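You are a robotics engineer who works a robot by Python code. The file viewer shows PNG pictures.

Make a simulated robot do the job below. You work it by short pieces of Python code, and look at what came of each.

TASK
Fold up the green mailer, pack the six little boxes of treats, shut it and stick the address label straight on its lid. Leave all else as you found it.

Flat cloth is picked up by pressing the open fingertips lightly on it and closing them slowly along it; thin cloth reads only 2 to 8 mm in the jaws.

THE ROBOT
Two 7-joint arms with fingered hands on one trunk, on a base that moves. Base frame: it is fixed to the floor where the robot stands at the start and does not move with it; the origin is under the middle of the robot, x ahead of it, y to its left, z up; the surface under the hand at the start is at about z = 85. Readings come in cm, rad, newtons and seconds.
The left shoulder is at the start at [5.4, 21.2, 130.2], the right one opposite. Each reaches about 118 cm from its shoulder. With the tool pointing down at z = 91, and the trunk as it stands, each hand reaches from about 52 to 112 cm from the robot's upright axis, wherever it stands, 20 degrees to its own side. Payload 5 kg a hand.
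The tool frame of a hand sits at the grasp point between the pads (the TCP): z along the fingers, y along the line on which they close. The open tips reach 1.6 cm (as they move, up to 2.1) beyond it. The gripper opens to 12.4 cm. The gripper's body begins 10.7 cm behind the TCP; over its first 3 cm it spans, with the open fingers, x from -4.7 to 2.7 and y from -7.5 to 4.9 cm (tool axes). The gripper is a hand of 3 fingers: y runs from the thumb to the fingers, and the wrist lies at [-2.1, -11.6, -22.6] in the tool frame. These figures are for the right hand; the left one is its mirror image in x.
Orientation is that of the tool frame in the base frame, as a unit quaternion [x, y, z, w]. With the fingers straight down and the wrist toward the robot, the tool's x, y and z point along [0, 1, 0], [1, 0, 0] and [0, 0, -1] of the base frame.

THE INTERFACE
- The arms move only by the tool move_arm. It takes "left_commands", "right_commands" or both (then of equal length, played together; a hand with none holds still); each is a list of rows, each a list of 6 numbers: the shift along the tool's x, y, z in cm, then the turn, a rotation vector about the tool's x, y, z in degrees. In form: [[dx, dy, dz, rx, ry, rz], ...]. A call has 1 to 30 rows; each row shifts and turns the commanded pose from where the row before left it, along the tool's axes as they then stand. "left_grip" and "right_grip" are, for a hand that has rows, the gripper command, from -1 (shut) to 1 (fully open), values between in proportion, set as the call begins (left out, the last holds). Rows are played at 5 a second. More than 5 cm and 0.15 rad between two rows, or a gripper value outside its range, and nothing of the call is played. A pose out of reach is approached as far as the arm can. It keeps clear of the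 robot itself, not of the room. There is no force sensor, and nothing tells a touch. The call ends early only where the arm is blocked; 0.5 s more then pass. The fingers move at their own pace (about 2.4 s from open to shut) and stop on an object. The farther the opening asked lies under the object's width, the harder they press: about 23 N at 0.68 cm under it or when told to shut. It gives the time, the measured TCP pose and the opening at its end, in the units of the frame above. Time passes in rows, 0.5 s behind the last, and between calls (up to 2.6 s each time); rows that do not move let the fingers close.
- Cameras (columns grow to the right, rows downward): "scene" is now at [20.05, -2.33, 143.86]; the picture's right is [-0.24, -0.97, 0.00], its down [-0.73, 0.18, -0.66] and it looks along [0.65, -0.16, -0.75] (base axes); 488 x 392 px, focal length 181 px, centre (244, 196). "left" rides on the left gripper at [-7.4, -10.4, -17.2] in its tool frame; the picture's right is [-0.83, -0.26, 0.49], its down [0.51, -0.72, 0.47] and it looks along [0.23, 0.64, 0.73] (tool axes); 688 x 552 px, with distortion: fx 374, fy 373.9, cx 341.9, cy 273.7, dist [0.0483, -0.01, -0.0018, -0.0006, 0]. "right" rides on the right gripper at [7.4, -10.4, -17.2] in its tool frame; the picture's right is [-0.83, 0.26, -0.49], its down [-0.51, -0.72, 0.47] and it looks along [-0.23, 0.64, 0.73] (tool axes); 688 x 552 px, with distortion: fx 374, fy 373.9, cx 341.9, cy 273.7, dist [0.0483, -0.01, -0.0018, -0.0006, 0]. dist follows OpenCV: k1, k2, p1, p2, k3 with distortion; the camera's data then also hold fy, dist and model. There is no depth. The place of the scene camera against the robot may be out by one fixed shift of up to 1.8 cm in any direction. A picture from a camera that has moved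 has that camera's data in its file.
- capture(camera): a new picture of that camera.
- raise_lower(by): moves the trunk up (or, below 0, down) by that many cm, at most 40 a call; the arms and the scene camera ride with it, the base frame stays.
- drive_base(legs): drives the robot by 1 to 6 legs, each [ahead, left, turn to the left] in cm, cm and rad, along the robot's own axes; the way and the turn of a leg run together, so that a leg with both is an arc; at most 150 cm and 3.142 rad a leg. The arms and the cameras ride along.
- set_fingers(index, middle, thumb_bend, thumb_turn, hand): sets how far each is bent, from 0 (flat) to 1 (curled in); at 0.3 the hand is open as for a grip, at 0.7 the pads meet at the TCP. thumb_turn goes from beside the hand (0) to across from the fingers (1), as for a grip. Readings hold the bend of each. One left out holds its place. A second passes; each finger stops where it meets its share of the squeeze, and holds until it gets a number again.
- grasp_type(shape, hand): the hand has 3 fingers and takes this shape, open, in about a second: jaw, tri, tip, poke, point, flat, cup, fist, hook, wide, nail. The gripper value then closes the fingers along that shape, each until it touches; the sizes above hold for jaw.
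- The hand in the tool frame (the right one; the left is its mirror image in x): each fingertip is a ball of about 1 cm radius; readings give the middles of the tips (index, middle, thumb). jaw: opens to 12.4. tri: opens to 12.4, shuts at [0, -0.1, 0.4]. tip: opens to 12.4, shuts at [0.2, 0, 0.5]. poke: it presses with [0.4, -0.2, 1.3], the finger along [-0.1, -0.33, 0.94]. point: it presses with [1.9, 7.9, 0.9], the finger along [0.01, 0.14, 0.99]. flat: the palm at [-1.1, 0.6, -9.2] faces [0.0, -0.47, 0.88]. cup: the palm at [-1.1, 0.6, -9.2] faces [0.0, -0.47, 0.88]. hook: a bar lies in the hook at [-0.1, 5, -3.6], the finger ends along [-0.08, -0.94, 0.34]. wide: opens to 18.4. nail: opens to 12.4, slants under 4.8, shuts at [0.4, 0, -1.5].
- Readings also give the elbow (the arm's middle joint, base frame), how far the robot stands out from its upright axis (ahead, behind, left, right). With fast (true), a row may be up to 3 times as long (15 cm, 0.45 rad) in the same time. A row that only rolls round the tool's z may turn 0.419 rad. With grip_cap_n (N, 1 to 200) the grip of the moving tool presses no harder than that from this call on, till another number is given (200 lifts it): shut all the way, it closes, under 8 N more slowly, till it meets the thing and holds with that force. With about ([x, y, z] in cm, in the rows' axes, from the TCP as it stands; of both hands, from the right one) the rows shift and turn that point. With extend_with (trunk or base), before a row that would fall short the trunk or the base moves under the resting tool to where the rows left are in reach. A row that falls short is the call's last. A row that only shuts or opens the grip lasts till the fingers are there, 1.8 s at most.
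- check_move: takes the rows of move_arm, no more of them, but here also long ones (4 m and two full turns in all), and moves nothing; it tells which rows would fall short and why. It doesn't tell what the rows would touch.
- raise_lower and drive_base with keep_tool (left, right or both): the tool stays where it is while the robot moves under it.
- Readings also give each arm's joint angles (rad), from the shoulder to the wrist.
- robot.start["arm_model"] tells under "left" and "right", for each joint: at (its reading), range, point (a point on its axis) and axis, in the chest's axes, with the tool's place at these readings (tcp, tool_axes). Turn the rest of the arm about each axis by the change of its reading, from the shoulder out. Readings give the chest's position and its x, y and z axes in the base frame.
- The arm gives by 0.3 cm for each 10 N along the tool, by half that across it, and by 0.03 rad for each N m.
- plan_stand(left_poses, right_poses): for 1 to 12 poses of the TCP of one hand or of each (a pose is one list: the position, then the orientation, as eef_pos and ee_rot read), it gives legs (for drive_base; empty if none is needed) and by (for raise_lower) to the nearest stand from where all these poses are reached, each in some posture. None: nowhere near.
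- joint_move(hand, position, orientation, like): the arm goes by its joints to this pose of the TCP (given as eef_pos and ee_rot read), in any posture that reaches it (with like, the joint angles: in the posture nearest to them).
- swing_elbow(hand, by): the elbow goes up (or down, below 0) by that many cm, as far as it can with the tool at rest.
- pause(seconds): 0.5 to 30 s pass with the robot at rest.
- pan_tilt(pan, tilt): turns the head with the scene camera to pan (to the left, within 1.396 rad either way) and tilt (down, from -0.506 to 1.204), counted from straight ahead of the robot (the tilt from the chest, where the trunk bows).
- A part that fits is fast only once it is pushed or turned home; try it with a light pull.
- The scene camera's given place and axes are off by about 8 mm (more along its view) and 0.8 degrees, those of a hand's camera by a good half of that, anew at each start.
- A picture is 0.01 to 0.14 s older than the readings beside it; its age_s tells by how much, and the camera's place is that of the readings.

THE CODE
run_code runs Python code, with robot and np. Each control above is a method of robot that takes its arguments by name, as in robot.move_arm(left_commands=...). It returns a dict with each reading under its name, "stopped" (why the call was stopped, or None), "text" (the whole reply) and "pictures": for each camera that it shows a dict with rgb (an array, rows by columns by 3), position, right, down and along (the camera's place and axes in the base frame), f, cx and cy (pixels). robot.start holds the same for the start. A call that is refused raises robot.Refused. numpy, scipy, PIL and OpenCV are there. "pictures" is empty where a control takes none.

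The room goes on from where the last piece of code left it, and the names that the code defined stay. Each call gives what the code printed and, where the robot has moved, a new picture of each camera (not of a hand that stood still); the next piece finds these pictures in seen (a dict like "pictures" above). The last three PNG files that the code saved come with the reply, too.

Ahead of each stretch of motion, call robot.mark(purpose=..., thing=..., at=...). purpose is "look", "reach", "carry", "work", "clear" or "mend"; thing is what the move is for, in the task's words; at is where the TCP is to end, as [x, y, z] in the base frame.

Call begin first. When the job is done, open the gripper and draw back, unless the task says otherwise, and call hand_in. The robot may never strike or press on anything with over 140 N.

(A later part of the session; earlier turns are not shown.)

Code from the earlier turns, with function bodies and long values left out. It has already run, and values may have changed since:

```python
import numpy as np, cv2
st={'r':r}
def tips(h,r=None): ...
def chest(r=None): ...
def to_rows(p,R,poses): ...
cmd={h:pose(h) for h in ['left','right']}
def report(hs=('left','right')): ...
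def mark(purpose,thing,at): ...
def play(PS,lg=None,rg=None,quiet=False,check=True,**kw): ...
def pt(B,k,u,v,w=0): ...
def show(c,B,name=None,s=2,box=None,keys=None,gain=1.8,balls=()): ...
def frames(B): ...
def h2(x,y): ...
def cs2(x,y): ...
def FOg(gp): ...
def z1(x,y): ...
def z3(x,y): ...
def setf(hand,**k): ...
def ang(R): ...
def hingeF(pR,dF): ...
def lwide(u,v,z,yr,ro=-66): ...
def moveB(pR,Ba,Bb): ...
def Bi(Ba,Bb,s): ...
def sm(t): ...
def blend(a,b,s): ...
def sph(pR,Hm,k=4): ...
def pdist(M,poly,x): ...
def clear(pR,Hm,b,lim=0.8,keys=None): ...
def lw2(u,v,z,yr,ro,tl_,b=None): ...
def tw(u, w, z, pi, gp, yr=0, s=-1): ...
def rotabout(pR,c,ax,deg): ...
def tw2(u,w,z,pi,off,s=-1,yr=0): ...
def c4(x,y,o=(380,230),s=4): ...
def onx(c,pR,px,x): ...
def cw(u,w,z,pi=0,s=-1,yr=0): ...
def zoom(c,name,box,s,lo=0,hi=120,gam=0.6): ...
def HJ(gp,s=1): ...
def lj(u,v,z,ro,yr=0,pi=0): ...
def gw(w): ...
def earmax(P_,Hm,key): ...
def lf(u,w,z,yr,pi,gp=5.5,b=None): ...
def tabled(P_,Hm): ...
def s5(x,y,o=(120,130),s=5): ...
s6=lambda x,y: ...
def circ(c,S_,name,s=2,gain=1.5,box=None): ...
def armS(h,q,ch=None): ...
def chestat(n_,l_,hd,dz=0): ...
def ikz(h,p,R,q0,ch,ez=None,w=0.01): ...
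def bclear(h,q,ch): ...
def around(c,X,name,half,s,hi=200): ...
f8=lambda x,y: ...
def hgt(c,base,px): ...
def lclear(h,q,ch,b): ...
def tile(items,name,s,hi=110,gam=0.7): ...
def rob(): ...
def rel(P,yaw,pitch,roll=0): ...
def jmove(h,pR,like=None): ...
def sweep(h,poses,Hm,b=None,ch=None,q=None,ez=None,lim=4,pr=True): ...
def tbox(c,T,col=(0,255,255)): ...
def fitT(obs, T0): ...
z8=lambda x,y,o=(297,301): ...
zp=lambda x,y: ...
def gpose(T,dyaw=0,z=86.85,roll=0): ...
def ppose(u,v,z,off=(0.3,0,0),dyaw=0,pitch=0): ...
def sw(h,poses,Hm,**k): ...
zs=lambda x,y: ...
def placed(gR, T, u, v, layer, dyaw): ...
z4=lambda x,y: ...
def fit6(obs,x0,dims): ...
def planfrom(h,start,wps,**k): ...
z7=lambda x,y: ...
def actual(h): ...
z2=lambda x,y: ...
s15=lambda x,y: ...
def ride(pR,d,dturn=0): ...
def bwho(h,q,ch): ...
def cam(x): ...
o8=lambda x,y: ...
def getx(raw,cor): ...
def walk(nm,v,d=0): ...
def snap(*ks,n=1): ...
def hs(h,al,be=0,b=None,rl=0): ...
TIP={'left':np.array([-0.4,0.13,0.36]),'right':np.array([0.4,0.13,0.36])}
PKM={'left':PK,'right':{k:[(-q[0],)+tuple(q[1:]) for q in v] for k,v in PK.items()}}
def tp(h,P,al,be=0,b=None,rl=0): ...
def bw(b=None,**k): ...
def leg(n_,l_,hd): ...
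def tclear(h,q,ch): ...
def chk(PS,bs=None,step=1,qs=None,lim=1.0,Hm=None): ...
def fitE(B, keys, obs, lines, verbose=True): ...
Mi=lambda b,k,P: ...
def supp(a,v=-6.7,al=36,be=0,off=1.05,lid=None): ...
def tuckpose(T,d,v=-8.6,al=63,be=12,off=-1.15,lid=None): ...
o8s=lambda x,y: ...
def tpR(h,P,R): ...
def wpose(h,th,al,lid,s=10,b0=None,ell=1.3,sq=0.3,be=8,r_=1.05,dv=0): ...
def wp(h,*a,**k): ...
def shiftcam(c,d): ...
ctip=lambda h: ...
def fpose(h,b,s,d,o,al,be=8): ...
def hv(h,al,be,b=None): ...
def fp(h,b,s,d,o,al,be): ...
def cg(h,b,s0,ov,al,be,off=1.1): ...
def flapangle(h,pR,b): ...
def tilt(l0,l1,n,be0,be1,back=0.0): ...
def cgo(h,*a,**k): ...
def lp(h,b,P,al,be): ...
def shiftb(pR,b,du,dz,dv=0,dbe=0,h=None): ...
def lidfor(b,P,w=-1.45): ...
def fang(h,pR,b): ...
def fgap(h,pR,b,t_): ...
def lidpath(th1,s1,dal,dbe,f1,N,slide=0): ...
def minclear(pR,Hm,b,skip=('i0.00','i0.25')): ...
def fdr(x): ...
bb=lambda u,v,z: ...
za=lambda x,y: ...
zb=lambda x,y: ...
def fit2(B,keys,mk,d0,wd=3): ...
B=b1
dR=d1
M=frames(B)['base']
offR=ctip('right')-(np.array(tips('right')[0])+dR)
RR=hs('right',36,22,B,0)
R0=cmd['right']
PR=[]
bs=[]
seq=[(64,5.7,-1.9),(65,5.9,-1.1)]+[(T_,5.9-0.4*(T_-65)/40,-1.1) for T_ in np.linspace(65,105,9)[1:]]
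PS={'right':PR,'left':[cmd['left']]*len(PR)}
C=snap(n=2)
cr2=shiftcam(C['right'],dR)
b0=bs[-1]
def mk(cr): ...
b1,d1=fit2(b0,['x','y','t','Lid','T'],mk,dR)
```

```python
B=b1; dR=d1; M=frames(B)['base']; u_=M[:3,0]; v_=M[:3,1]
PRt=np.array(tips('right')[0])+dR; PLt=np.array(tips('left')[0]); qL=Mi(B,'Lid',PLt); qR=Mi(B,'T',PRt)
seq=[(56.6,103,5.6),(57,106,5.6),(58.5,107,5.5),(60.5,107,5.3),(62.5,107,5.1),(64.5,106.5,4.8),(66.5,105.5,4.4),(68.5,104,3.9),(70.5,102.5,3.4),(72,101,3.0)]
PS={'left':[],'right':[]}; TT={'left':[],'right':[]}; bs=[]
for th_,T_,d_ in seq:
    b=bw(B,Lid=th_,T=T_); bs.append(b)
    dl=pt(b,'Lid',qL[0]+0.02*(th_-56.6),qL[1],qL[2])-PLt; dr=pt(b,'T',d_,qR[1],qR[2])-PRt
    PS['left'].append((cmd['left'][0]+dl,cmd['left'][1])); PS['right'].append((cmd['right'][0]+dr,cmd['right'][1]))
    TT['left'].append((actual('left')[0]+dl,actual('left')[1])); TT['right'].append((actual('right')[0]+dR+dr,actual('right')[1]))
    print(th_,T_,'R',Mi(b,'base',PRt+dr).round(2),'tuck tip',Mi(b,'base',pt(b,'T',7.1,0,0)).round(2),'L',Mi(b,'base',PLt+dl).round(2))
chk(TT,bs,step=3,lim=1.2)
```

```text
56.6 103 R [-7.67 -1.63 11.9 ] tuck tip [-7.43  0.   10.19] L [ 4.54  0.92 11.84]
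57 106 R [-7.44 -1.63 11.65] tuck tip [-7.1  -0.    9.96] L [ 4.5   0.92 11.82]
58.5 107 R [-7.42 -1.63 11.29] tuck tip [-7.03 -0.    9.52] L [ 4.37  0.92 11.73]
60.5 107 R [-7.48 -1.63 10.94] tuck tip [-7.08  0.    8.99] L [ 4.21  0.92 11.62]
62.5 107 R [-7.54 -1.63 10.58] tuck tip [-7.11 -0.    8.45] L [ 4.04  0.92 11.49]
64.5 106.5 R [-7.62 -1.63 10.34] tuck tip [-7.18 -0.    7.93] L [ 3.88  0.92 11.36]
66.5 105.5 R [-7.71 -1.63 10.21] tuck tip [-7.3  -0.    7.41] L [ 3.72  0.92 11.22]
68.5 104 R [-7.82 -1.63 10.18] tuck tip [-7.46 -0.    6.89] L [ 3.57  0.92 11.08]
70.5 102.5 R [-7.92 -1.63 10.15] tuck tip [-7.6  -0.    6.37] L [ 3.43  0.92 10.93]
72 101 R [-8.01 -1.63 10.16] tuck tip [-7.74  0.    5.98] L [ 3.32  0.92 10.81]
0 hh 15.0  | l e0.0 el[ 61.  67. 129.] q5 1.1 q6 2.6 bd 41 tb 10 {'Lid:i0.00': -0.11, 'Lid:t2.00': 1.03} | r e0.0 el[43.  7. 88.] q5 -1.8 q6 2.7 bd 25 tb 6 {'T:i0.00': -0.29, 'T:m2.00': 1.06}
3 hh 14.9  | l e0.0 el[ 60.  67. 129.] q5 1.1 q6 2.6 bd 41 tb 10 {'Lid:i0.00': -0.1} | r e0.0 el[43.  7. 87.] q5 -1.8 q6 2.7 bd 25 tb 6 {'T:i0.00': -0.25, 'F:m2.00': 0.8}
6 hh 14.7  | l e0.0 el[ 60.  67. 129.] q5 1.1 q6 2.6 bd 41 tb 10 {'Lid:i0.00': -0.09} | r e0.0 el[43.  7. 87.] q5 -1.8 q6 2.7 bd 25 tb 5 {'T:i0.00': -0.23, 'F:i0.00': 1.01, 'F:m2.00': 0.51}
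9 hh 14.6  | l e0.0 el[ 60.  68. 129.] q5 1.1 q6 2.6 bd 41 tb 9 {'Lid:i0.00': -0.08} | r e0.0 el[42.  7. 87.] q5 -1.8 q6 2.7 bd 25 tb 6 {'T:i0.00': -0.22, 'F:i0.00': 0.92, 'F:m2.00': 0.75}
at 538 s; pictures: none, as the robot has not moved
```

```python
for i in range(len(PS['right'])):
    p,R=PS['right'][i]; PS['right'][i]=rotabout((p,R),p+R@TIP['right'],[0,0,1],-2.5*min(1,(i+1)/5))
mark('work','lid and its tuck flap',PS['left'][-1][0])
play(PS)
print(st['r']['left_bend'],st['r']['right_bend'])
C=snap(n=2); cr2=shiftcam(C['right'],dR); b0=bs[-1]
show(C['left'],b0,'l.png',2); show(cr2,b0,'r.png',2); show(C['scene'],b0,'s.png',8,box=(170,150,300,270))
```

```text
rows 10
left p [94.67 38.24 96.21] dev [-0.11  0.38  0.23] rot [-0.32 -0.53  1.  ] gap 0.0 poke elbow [ 59.64  68.05 128.92] 
   tips [[94.63, 37.41, 96.19], [97.83, 42.49, 98.82], [96.82, 40.79, 99.95]] tool [[-0.46, 0.47, 0.5], [1.27, -0.47, -5.75], [-0.85, -0.41, -4.92]] 
   q [1.946, 0.511, -2.152, 0.997, -0.122, 1.038, 2.606]
right p [82.35 39.57 95.15] dev [ 0.   -0.02  0.14] rot [-0.11 -0.44  0.31] gap 0.01 poke elbow [42.38  7.77 87.43] 
   tips [[82.87, 39.53, 95.36], [76.57, 38.8, 95.84], [77.97, 38.82, 97.68]] tool [[0.38, 0.1, 0.4], [-1.33, -0.36, -5.71], [0.87, -0.44, -5.02]] 
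   q [0.766, -0.033, -0.988, 1.763, -0.909, -1.784, 2.695]
[0.68, 0.93, 1.0, 1.0] [0.71, 0.93, 1.0, 1.0]
at 540 s; pictures: scene, right, left, l.png, r.png, s.png
```

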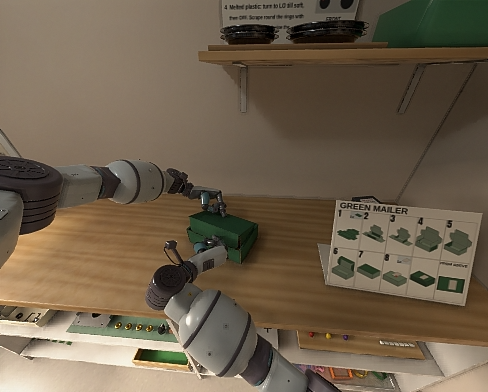

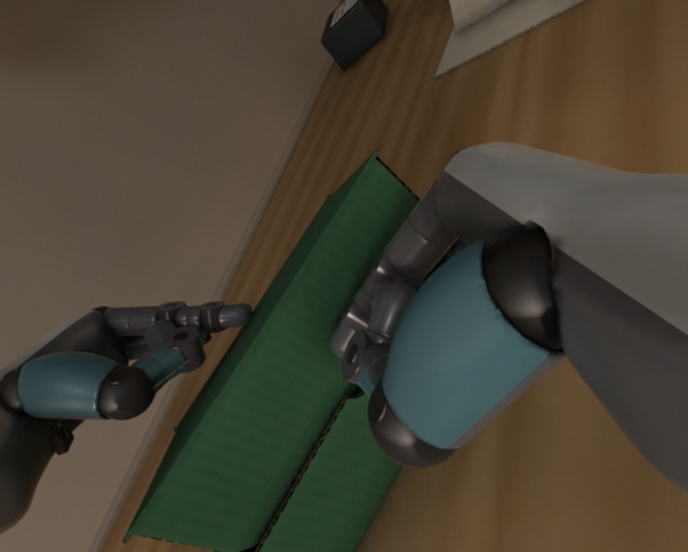

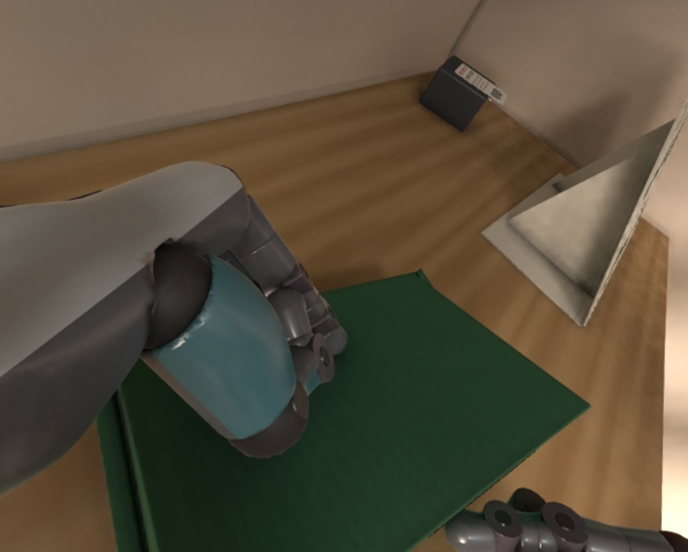

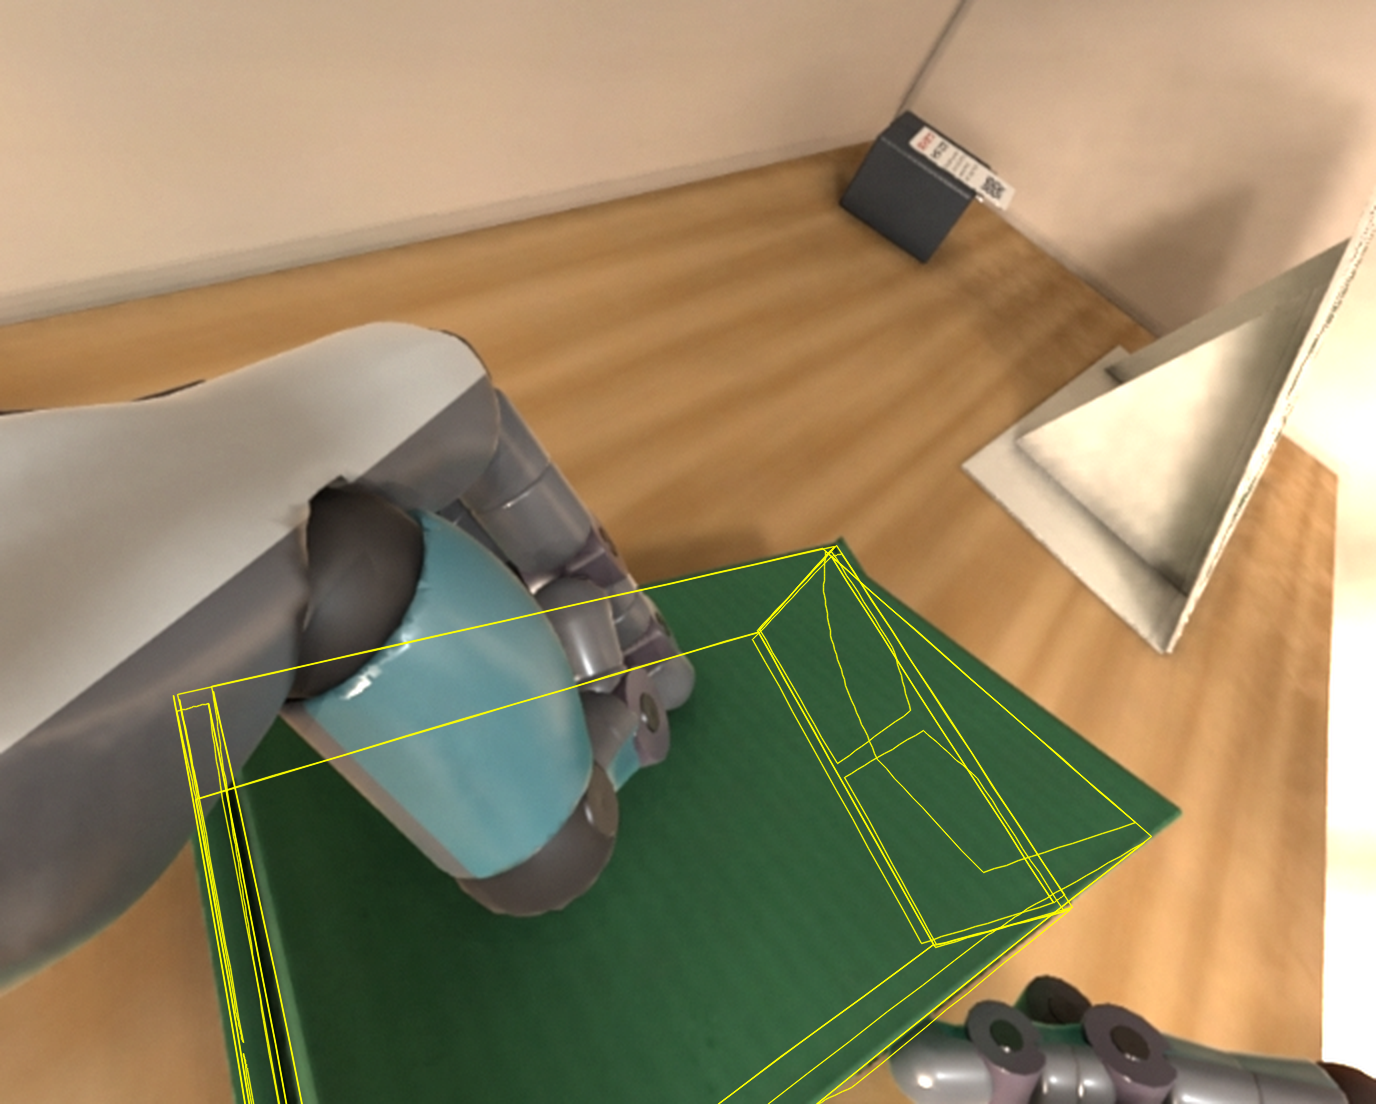

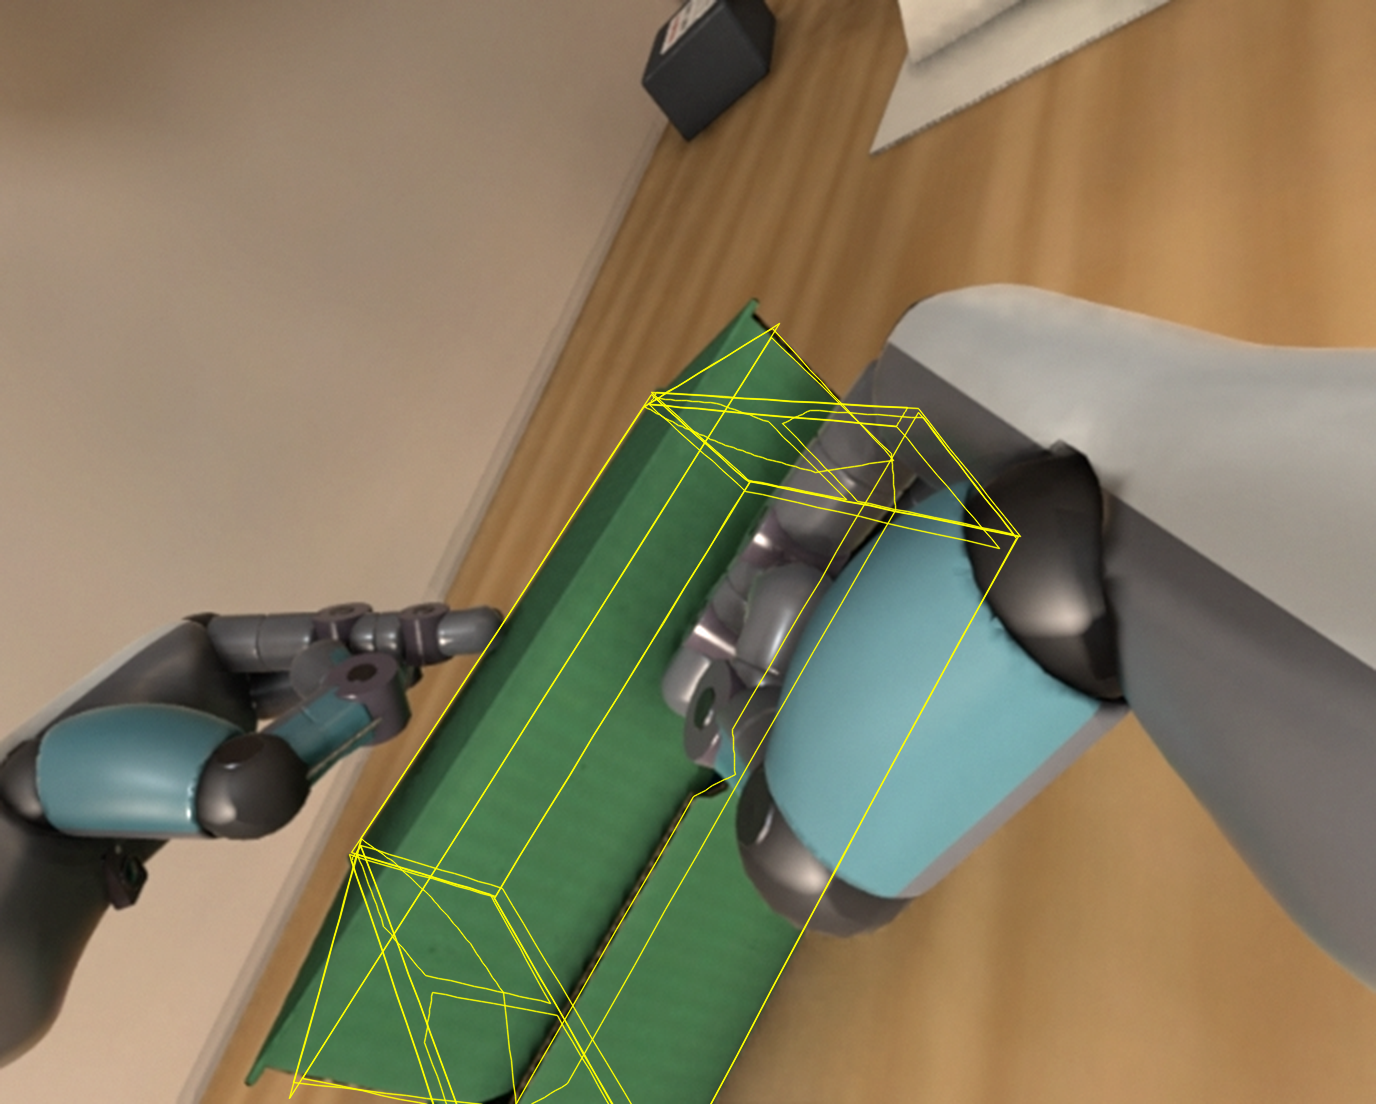

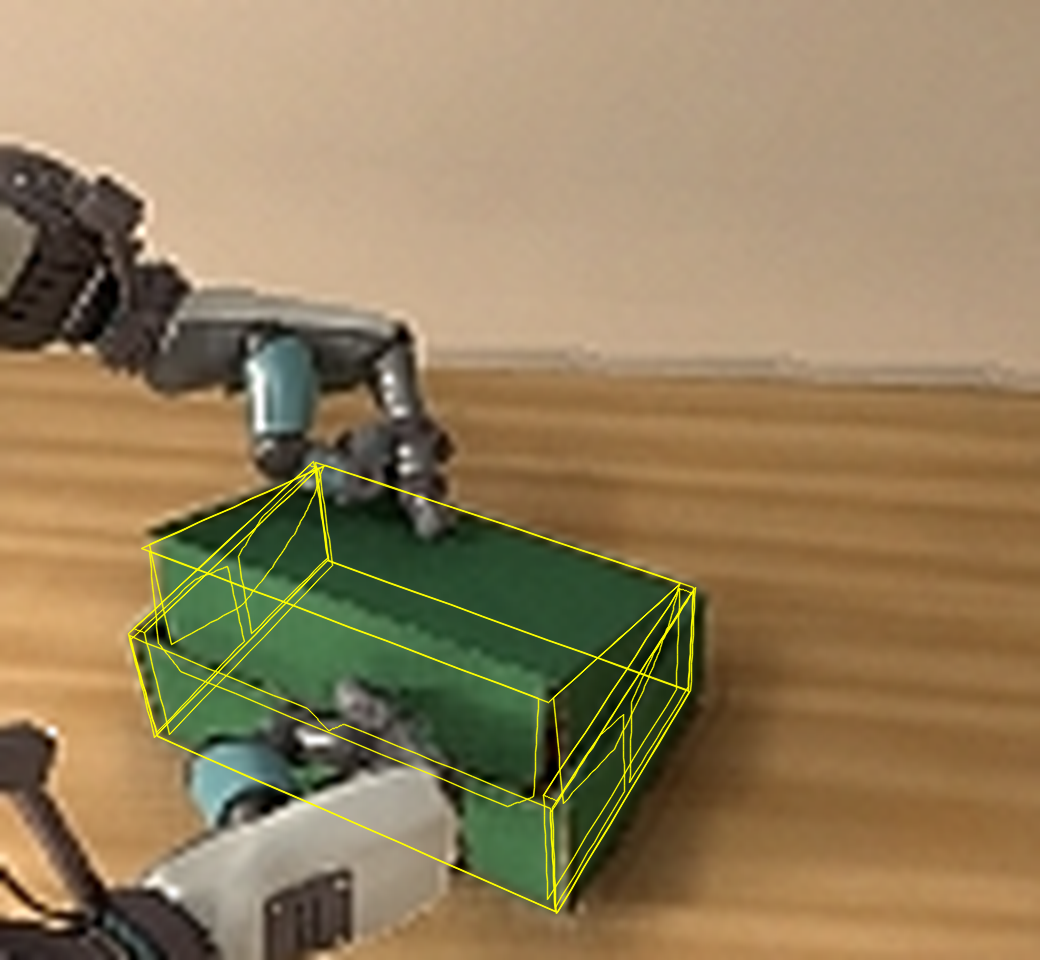

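```python
zoom(C['left'],'a.png',(400,400,620,552),6,0,100,0.6); zoom(C['right'],'b.png',(200,370,400,552),6,0,110,0.6)
def mk(cr):
    obs=[(cr,'Lid',15.85,11.75,*h2(248,1083)),(cr,'Lid',15.85,-11.75,*h2(756,299)),
         (C['left'],'Lid',15.85,-11.75,*h2(1181,812)),(C['left'],'Lid',0,-11.75,*h2(835,545)),
         (C['scene'],'F',0,-12.5,*o8s(564,907))]
    lines=[(cr,'F',(-7.84,2),(-7.84,12),[h2(685,812),h2(522,1095)]),(cr,'F',(0,2),(0,12),[h2(805,925),h2(712,1098)]),
           (C['left'],'Lid',(0,11.75),(15,11.75),[h2(252,820),h2(315,1100)]),(C['left'],'Lid',(15.85,-11),(15.85,11),[h2(830,1088),h2(1100,875)])]
    return obs,lines
b1,d1=fit2(b0,['x','y','t','Lid'],mk,dR)
for T_ in (100,102,104,106): b=bw(b1,T=T_); print(T_,Mi(b,'T',np.array(tips('right')[0])+d1).round(2),Mi(b,'base',pt(b,'T',7.1,0,0)).round(2))
print(Mi(b1,'Lid',np.array(tips('left')[0])).round(2))
```

```text
dR [ 0.1  -0.12 -0.09] {'x': 90.95, 'y': 37.8, 't': -22.35, 'Lid': 68.1} res [-0.2 -0.7 -1.3 -0.  -2.6  2.  -3.7  2.4 -0.8  0.9  0.5  0.   0.9  1.1  1.   1.1 -0.3 -0.2]
100 [ 4.22 -1.55 -0.7 ] [-7.95 -0.    7.1 ]
102 [ 4.19 -1.55 -0.85] [-7.71 -0.    7.05]
104 [ 4.16 -1.55 -0.99] [-7.46 -0.    7.  ]
106 [ 4.12 -1.55 -1.14] [-7.22 -0.    6.97]
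[ 5.53  1.04 -1.07]
at 540 s; pictures: a.png, b.png
```

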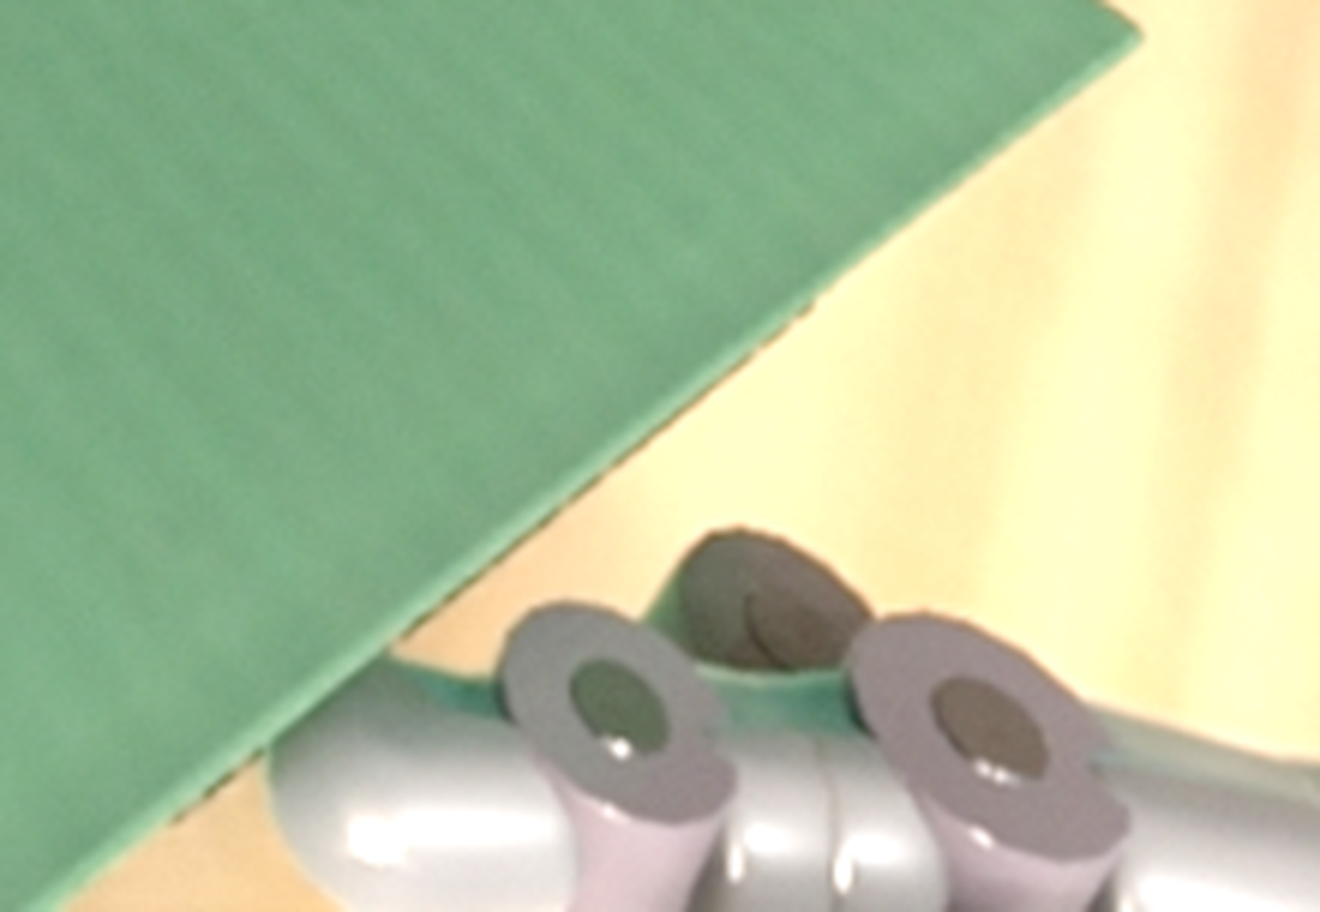

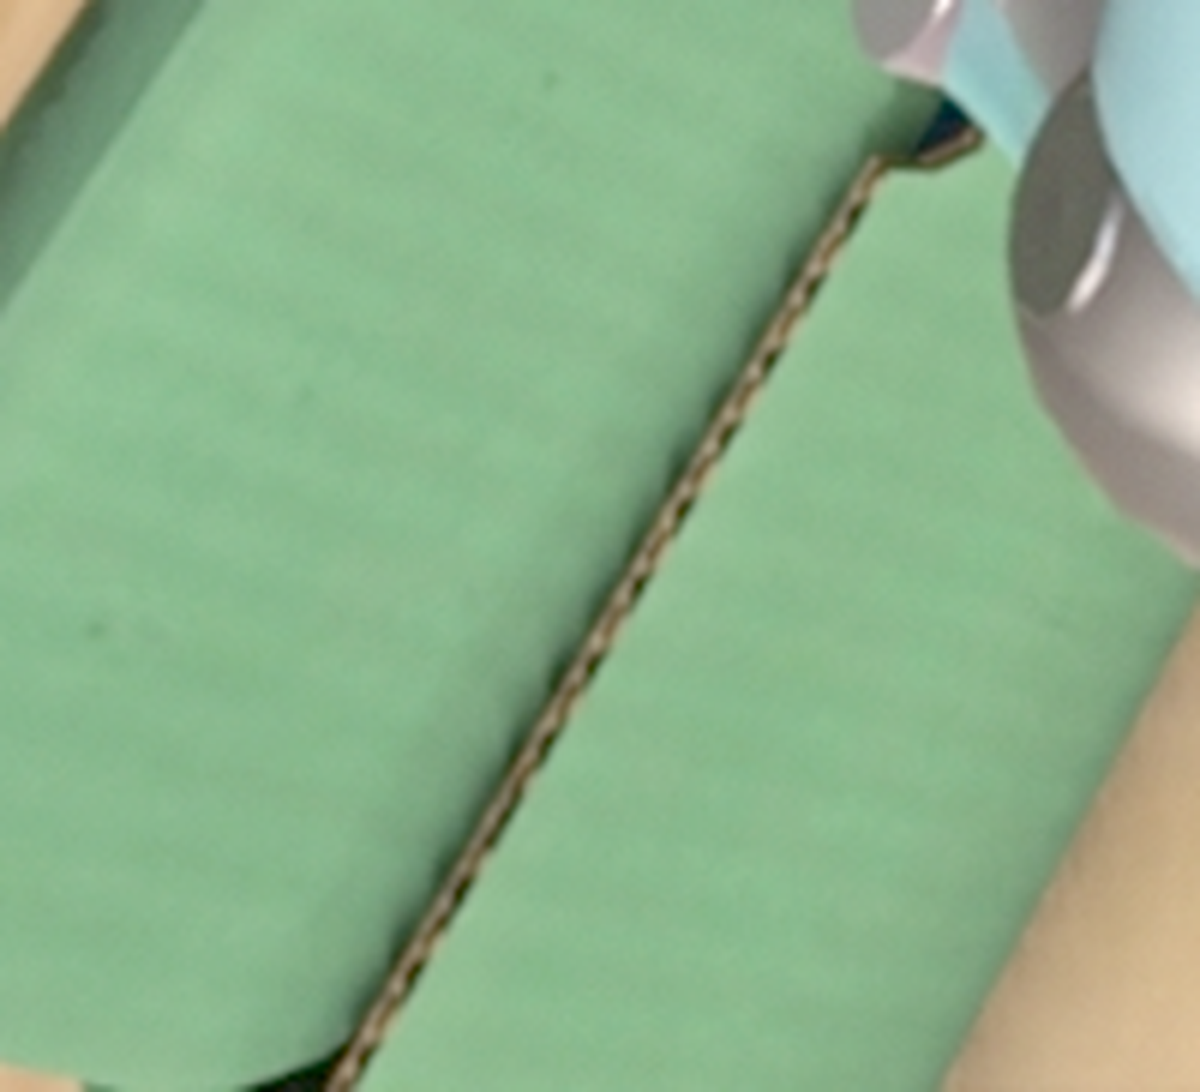

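```python
B=bw(b1,T=103); dR=d1; M=frames(B)['base']; u_=M[:3,0]; v_=M[:3,1]; bb=lambda u,v,z: (M@[u,v,z,1])[:3]
PRt=np.array(tips('right')[0])+dR; PLt=np.array(tips('left')[0]); qL=Mi(B,'Lid',PLt); offR=ctip('right')-PRt; print(offR.round(2),Mi(B,'base',PRt))
RP=hs('right',45,42,B,10); R0=cmd['right']; L0=cmd['left']
q0=Mi(B,'base',PRt)
Rw=[q0+[-0.05,0,0],q0+[-0.2,0,0.0],q0+[-0.8,0,0.2],[-9.8,-1.6,11.2],[-10.2,-1.6,12.8],[-9.6,-1.6,14.3],[-8.2,-1.6,15.0],[-6.6,-1.6,14.9],[-5.4,-1.6,14.1]]
thL=[70,72,74,75,75,75,75,75,75]
PS={'left':[],'right':[]}; bs=[]; TT={'left':[],'right':[]}
for i,(q,t_) in enumerate(zip(Rw,thL)):
    b=bw(B,Lid=t_,T=100); bs.append(b); dl=pt(b,'Lid',*qL)-PLt
    R=blend(R0,(R0[0],RP),np.clip((i-2)/6,0,1))[1]
    PS['left'].append((L0[0]+dl,L0[1])); PS['right'].append(tpR('right',bb(*q)+offR,R))
L1=PS['left'][-1]
for k,t_ in enumerate((75,78,81,84,87,89.5,91,92)):
    b=bw(B,Lid=t_,T=100-10*(t_-75)/15); bs.append(bw(b,Lid=min(t_,91)))
    PS['right'].append(tpR('right',pt(b,'Lid',13.6,-1.6,-1.0)+offR,RP)); PS['left'].append((L1[0]+np.array([0,0,max(0,k-2)*0.6])+v_*max(0,k-2)*0.5,L1[1]))
    print(Mi(B,'base',pt(b,'Lid',13.6,-1.6,-1.0)).round(2))
chk(PS,bs,step=1,lim=1.0)
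```

```text
[-0.05  0.13  0.02] [-7.99 -1.55 10.06]
[-4.56 -1.6  12.56]
[-4.79 -1.6  11.88]
[-4.98 -1.6  11.2 ]
[-5.14 -1.6  10.5 ]
[-5.26 -1.6   9.8 ]
[-5.33 -1.6   9.2 ]
[-5.36 -1.6   8.85]
[-5.38 -1.6   8.61]
0 hh 14.5  | l e0.0 el[ 60.  68. 129.] q5 1.1 q6 2.6 bd 41 tb 9 {'Lid:i0.00': -0.15} | r e0.0 el[42.  8. 87.] q5 -1.8 q6 2.7 bd 26 tb 6 {'T:i0.00': -0.17}
1 hh 14.6  | l e0.0 el[ 60.  68. 129.] q5 1.1 q6 2.6 bd 41 tb 9 {'Lid:i0.00': -0.15} | r e0.0 el[42.  8. 87.] q5 -1.8 q6 2.7 bd 26 tb 6 {'T:i0.00': -0.0}
2 hh 14.7  | l e0.0 el[ 60.  68. 128.] q5 1.1 q6 2.6 bd 41 tb 9 {'Lid:i0.00': -0.15} | r e0.0 el[42.  8. 87.] q5 -1.8 q6 2.7 bd 26 tb 6 {'T:i0.00': 0.62}
3 hh 14.4  | l e0.0 el[ 60.  68. 128.] q5 1.1 q6 2.6 bd 41 tb 9 {'Lid:i0.00': -0.15} | r e0.0 el[42.  8. 87.] q5 -1.8 q6 2.6 bd 26 tb 7 {}
4 hh 13.9  | l e0.0 el[ 60.  68. 128.] q5 1.1 q6 2.6 bd 41 tb 9 {'Lid:i0.00': -0.15} | r e0.0 el[43.  8. 88.] q5 -1.9 q6 2.5 bd 25 tb 9 {}
5 hh 13.3  | l e0.0 el[ 60.  68. 128.] q5 1.1 q6 2.6 bd 41 tb 9 {'Lid:i0.00': -0.15} | r e0.0 el[44.  9. 88.] q5 -1.9 q6 2.4 bd 24 tb 9 {}
6 hh 12.8  | l e0.0 el[ 60.  68. 128.] q5 1.1 q6 2.6 bd 41 tb 9 {'Lid:i0.00': -0.15} | r e0.0 el[45.  8. 89.] q5 -1.9 q6 2.3 bd 23 tb 8 {}
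7 hh 12.6  | l e0.0 el[ 60.  68. 128.] q5 1.1 q6 2.6 bd 41 tb 9 {'Lid:i0.00': -0.15} | r e0.0 el[46.  8. 89.] q5 -1.9 q6 2.3 bd 22 tb 7 {}
8 hh 12.3  | l e0.0 el[ 60.  68. 128.] q5 1.1 q6 2.6 bd 41 tb 9 {'Lid:i0.00': -0.15} | r e0.0 el[47.  7. 90.] q5 -1.9 q6 2.2 bd 21 tb 6 {}
9 hh 11.3  | l e0.0 el[ 60.  68. 128.] q5 1.1 q6 2.6 bd 41 tb 9 {'Lid:i0.00': -0.15} | r e0.0 el[47.  7. 89.] q5 -1.8 q6 2.2 bd 21 tb 7 {'Lid:i0.00': -0.11, 'Lid:m2.00': 0.18, 'T:m1.25': 0.33}
10 hh 11.4  | l e0.0 el[ 60.  68. 128.] q5 1.1 q6 2.6 bd 41 tb 9 {'Lid:i0.00': 0.14} | r e0.0 el[46.  7. 89.] q5 -1.8 q6 2.2 bd 22 tb 7 {'Lid:i0.00': -0.1, 'Lid:m2.00': 0.22, 'T:m1.25': 0.44}
11 hh 11.4  | l e0.0 el[ 60.  68. 128.] q5 1.1 q6 2.6 bd 41 tb 9 {'Lid:i0.00': 0.43} | r e0.0 el[46.  7. 89.] q5 -1.8 q6 2.2 bd 22 tb 7 {'Lid:i0.00': -0.1, 'Lid:m2.00': 0.26, 'T:m1.25': 0.54}
12 hh 11.8  | l e0.0 el[ 60.  68. 129.] q5 1.1 q6 2.6 bd 41 tb 9 {} | r e0.0 el[46.  6. 89.] q5 -1.8 q6 2.2 bd 22 tb 7 {'Lid:i0.00': -0.09, 'Lid:m2.00': 0.3, 'T:m1.25': 0.65}
13 hh 12.3  | l e0.0 el[ 60.  68. 129.] q5 1.1 q6 2.6 bd 42 tb 10 {} | r e0.0 el[45.  6. 89.] q5 -1.8 q6 2.2 bd 22 tb 7 {'Lid:i0.00': -0.08, 'Lid:m2.00': 0.33, 'T:m1.50': 0.75}
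14 hh 12.8  | l e0.0 el[ 60.  68. 129.] q5 1.1 q6 2.6 bd 42 tb 11 {} | r e0.0 el[45.  6. 88.] q5 -1.8 q6 2.3 bd 23 tb 7 {'Lid:i0.00': -0.08, 'Lid:m2.00': 0.36, 'T:m1.50': 0.82}
15 hh 13.3  | l e0.0 el[ 60.  68. 130.] q5 1.1 q6 2.6 bd 42 tb 11 {} | r e0.0 el[45.  6. 88.] q5 -1.8 q6 2.3 bd 23 tb 7 {'Lid:i0.00': -0.08, 'Lid:m2.00': 0.38, 'T:m1.50': 0.86}
16 hh 13.8  | l e0.0 el[ 60.  68. 130.] q5 1.1 q6 2.6 bd 43 tb 12 {} | r e0.0 el[45.  6. 88.] q5 -1.8 q6 2.3 bd 23 tb 7 {'Lid:i0.00': -0.31, 'Lid:m2.00': 0.14, 'T:m1.50': 0.64, 'F:m1.00': 0.89}
at 540 s; pictures: none, as the robot has not moved
```

```python
q0_=np.array(st['r']['right_joint angles']); ch=chest()
for al,be,rl in ((45,42,10),(45,36,25),(50,36,30),(55,36,30),(45,30,30),(40,30,25),(50,42,25)):
    out=[]
    for th_ in (75,91):
        b=bw(B,Lid=th_,T=100 if th_<80 else 90); pr=tp('right',pt(b,'Lid',14,-1.6,-1.0),al,be,b,rl); q,e=ikz('right',*pr,q0_,ch); mc=minclear(pr,PKM['right'],b,('i0.00','i0.25','i0.50','i0.75')); out.append('%.1f %s q5 %.2f'%(mc[0],mc[1:],q[5]))
    print(al,be,rl,'e%.1f'%e,out,'n in tool',(pr[1].T@[0,0,1]).round(2))
```

```text
45 42 10 e0.0 ["0.2 ('Lid', 'm2.00') q5 -1.86", "0.4 ('Lid', 'm2.00') q5 -1.81"] n in tool [ 0.73 -0.19 -0.65]
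45 36 25 e0.0 ["0.9 ('T', 'm1.00') q5 -1.80", "1.2 ('Lid', 'i1.00') q5 -1.76"] n in tool [ 0.73  0.04 -0.68]
50 36 30 e0.0 ["1.3 ('Lid', 'm1.00') q5 -1.74", "1.3 ('Lid', 'i1.00') q5 -1.70"] n in tool [ 0.7   0.09 -0.71]
55 36 30 e0.0 ["1.4 ('Lid', 'i1.00') q5 -1.68", "1.3 ('Lid', 'i1.00') q5 -1.63"] n in tool [ 0.7   0.09 -0.71]
45 30 30 e0.0 ["0.9 ('T', 'm1.00') q5 -1.75", "1.3 ('Lid', 'i1.00') q5 -1.71"] n in tool [ 0.75  0.16 -0.64]
40 30 25 e0.0 ["0.5 ('T', 'm1.00') q5 -1.81", "1.1 ('T', 'm1.00') q5 -1.77"] n in tool [ 0.78  0.1  -0.61]
50 42 25 e0.0 ["1.3 ('Lid', 'i1.00') q5 -1.81", "1.3 ('Lid', 'i1.00') q5 -1.76"] n in tool [ 0.67 -0.02 -0.74]
at 540 s; pictures: none, as the robot has not moved
```

```python
RP=hs('right',50,40,B,26)
PS={'left':[],'right':[]}; bs=[]
for i,(q,t_) in enumerate(zip(Rw,thL)):
    b=bw(B,Lid=t_,T=100); bs.append(b); dl=pt(b,'Lid',*qL)-PLt
    R=blend(R0,(R0[0],RP),np.clip((i-2)/6,0,1))[1]
    PS['left'].append((L0[0]+dl,L0[1])); PS['right'].append(tpR('right',bb(*q)+offR,R))
L1=PS['left'][-1]
for k,t_ in enumerate((75,78,81,84,87,89.5,91.5,92.7)):
    b=bw(B,Lid=t_,T=100-10*(t_-75)/15); bs.append(bw(b,Lid=min(t_,91)))
    PS['right'].append(tpR('right',pt(b,'Lid',13.8,-1.6,-1.0)+offR,RP)); PS['left'].append((L1[0]+np.array([0,0,max(0,k-2)*0.6])+v_*max(0,k-2)*0.5,L1[1]))
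chk(PS,bs,step=2,lim=0.8)
mark('work','lid of the mailer',PS['right'][-1][0])
play(PS)
print(st['r']['left_bend'],st['r']['right_bend'])
C=snap(n=2); cr2=shiftcam(C['right'],dR); b0=bw(B,Lid=91,T=90)
show(C['left'],b0,'l.png',2); show(cr2,b0,'r.png',2); show(C['scene'],b0,'s.png',8,box=(170,150,300,270))
```

```text
0 hh 14.5  | l e0.0 el[ 60.  68. 129.] q5 1.1 q6 2.6 bd 41 tb 9 {'Lid:i0.00': -0.15} | r e0.0 el[42.  8. 87.] q5 -1.8 q6 2.7 bd 26 tb 6 {'T:i0.00': -0.17}
2 hh 14.7  | l e0.0 el[ 60.  68. 128.] q5 1.1 q6 2.6 bd 41 tb 9 {'Lid:i0.00': -0.15} | r e0.0 el[42.  8. 87.] q5 -1.8 q6 2.7 bd 26 tb 6 {'T:i0.00': 0.62}
4 hh 14.2  | l e0.0 el[ 60.  68. 128.] q5 1.1 q6 2.6 bd 41 tb 9 {'Lid:i0.00': -0.15} | r e0.0 el[44.  7. 88.] q5 -1.8 q6 2.4 bd 24 tb 9 {}
6 hh 12.9  | l e0.0 el[ 60.  68. 128.] q5 1.1 q6 2.6 bd 41 tb 9 {'Lid:i0.00': -0.15} | r e0.0 el[47.  5. 90.] q5 -1.8 q6 2.2 bd 20 tb 6 {}
8 hh 11.1  | l e0.0 el[ 60.  68. 128.] q5 1.1 q6 2.6 bd 41 tb 9 {'Lid:i0.00': -0.15} | r e0.0 el[50.  2. 91.] q5 -1.8 q6 2.0 bd 18 tb 5 {}
10 hh 10.9  | l e0.0 el[ 60.  68. 128.] q5 1.1 q6 2.6 bd 41 tb 9 {'Lid:i0.00': 0.14} | r e0.0 el[49.  1. 91.] q5 -1.8 q6 2.0 bd 18 tb 5 {'Lid:i0.00': -0.08}
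12 hh 11.6  | l e0.0 el[ 60.  68. 129.] q5 1.1 q6 2.6 bd 41 tb 9 {} | r e0.0 el[48.  1. 90.] q5 -1.7 q6 2.0 bd 19 tb 5 {'Lid:i0.00': -0.07}
14 hh 12.4  | l e0.0 el[ 60.  68. 129.] q5 1.1 q6 2.6 bd 42 tb 11 {} | r e0.0 el[48.  1. 90.] q5 -1.7 q6 2.0 bd 19 tb 6 {'Lid:i0.00': -0.06}
16 hh 13.4  | l e0.0 el[ 60.  68. 130.] q5 1.1 q6 2.6 bd 43 tb 12 {} | r e0.0 el[47.  1. 90.] q5 -1.7 q6 2.0 bd 19 tb 6 {'Lid:i0.00': -0.47}
rows 17
left p [95.15 40.66 98.35] dev [-0.26  0.37 -0.05] rot [ 0.09 -0.03  0.73] gap 0.0 poke elbow [ 59.25  69.   129.99] 
   tips [[94.96, 40.15, 98.46], [98.36, 44.88, 100.96], [97.34, 43.18, 102.08]] tool [[-0.43, 0.15, 0.32], [1.27, -0.47, -5.75], [-0.85, -0.41, -4.92]] 
   q [1.967, 0.529, -2.154, 0.972, -0.131, 1.093, 2.616]
right p [84.6  38.05 93.89] dev [ 0.04 -0.22  0.25] rot [ 0.18 -0.37 -0.05] gap 0.01 poke elbow [48.84 -0.51 90.56] 
   tips [[85.16, 38.37, 93.97], [80.46, 35.38, 97.08], [82.04, 36.7, 98.11]] tool [[0.51, 0.09, 0.38], [-1.33, -0.36, -5.71], [0.87, -0.44, -5.02]] 
   q [0.906, 0.154, -0.953, 1.911, -0.368, -1.728, 2.094]
[0.71, 0.93, 1.0, 1.0] [0.71, 0.93, 1.0, 1.0]
at 544 s; pictures: scene, right, left, l.png, r.png, s.png
```

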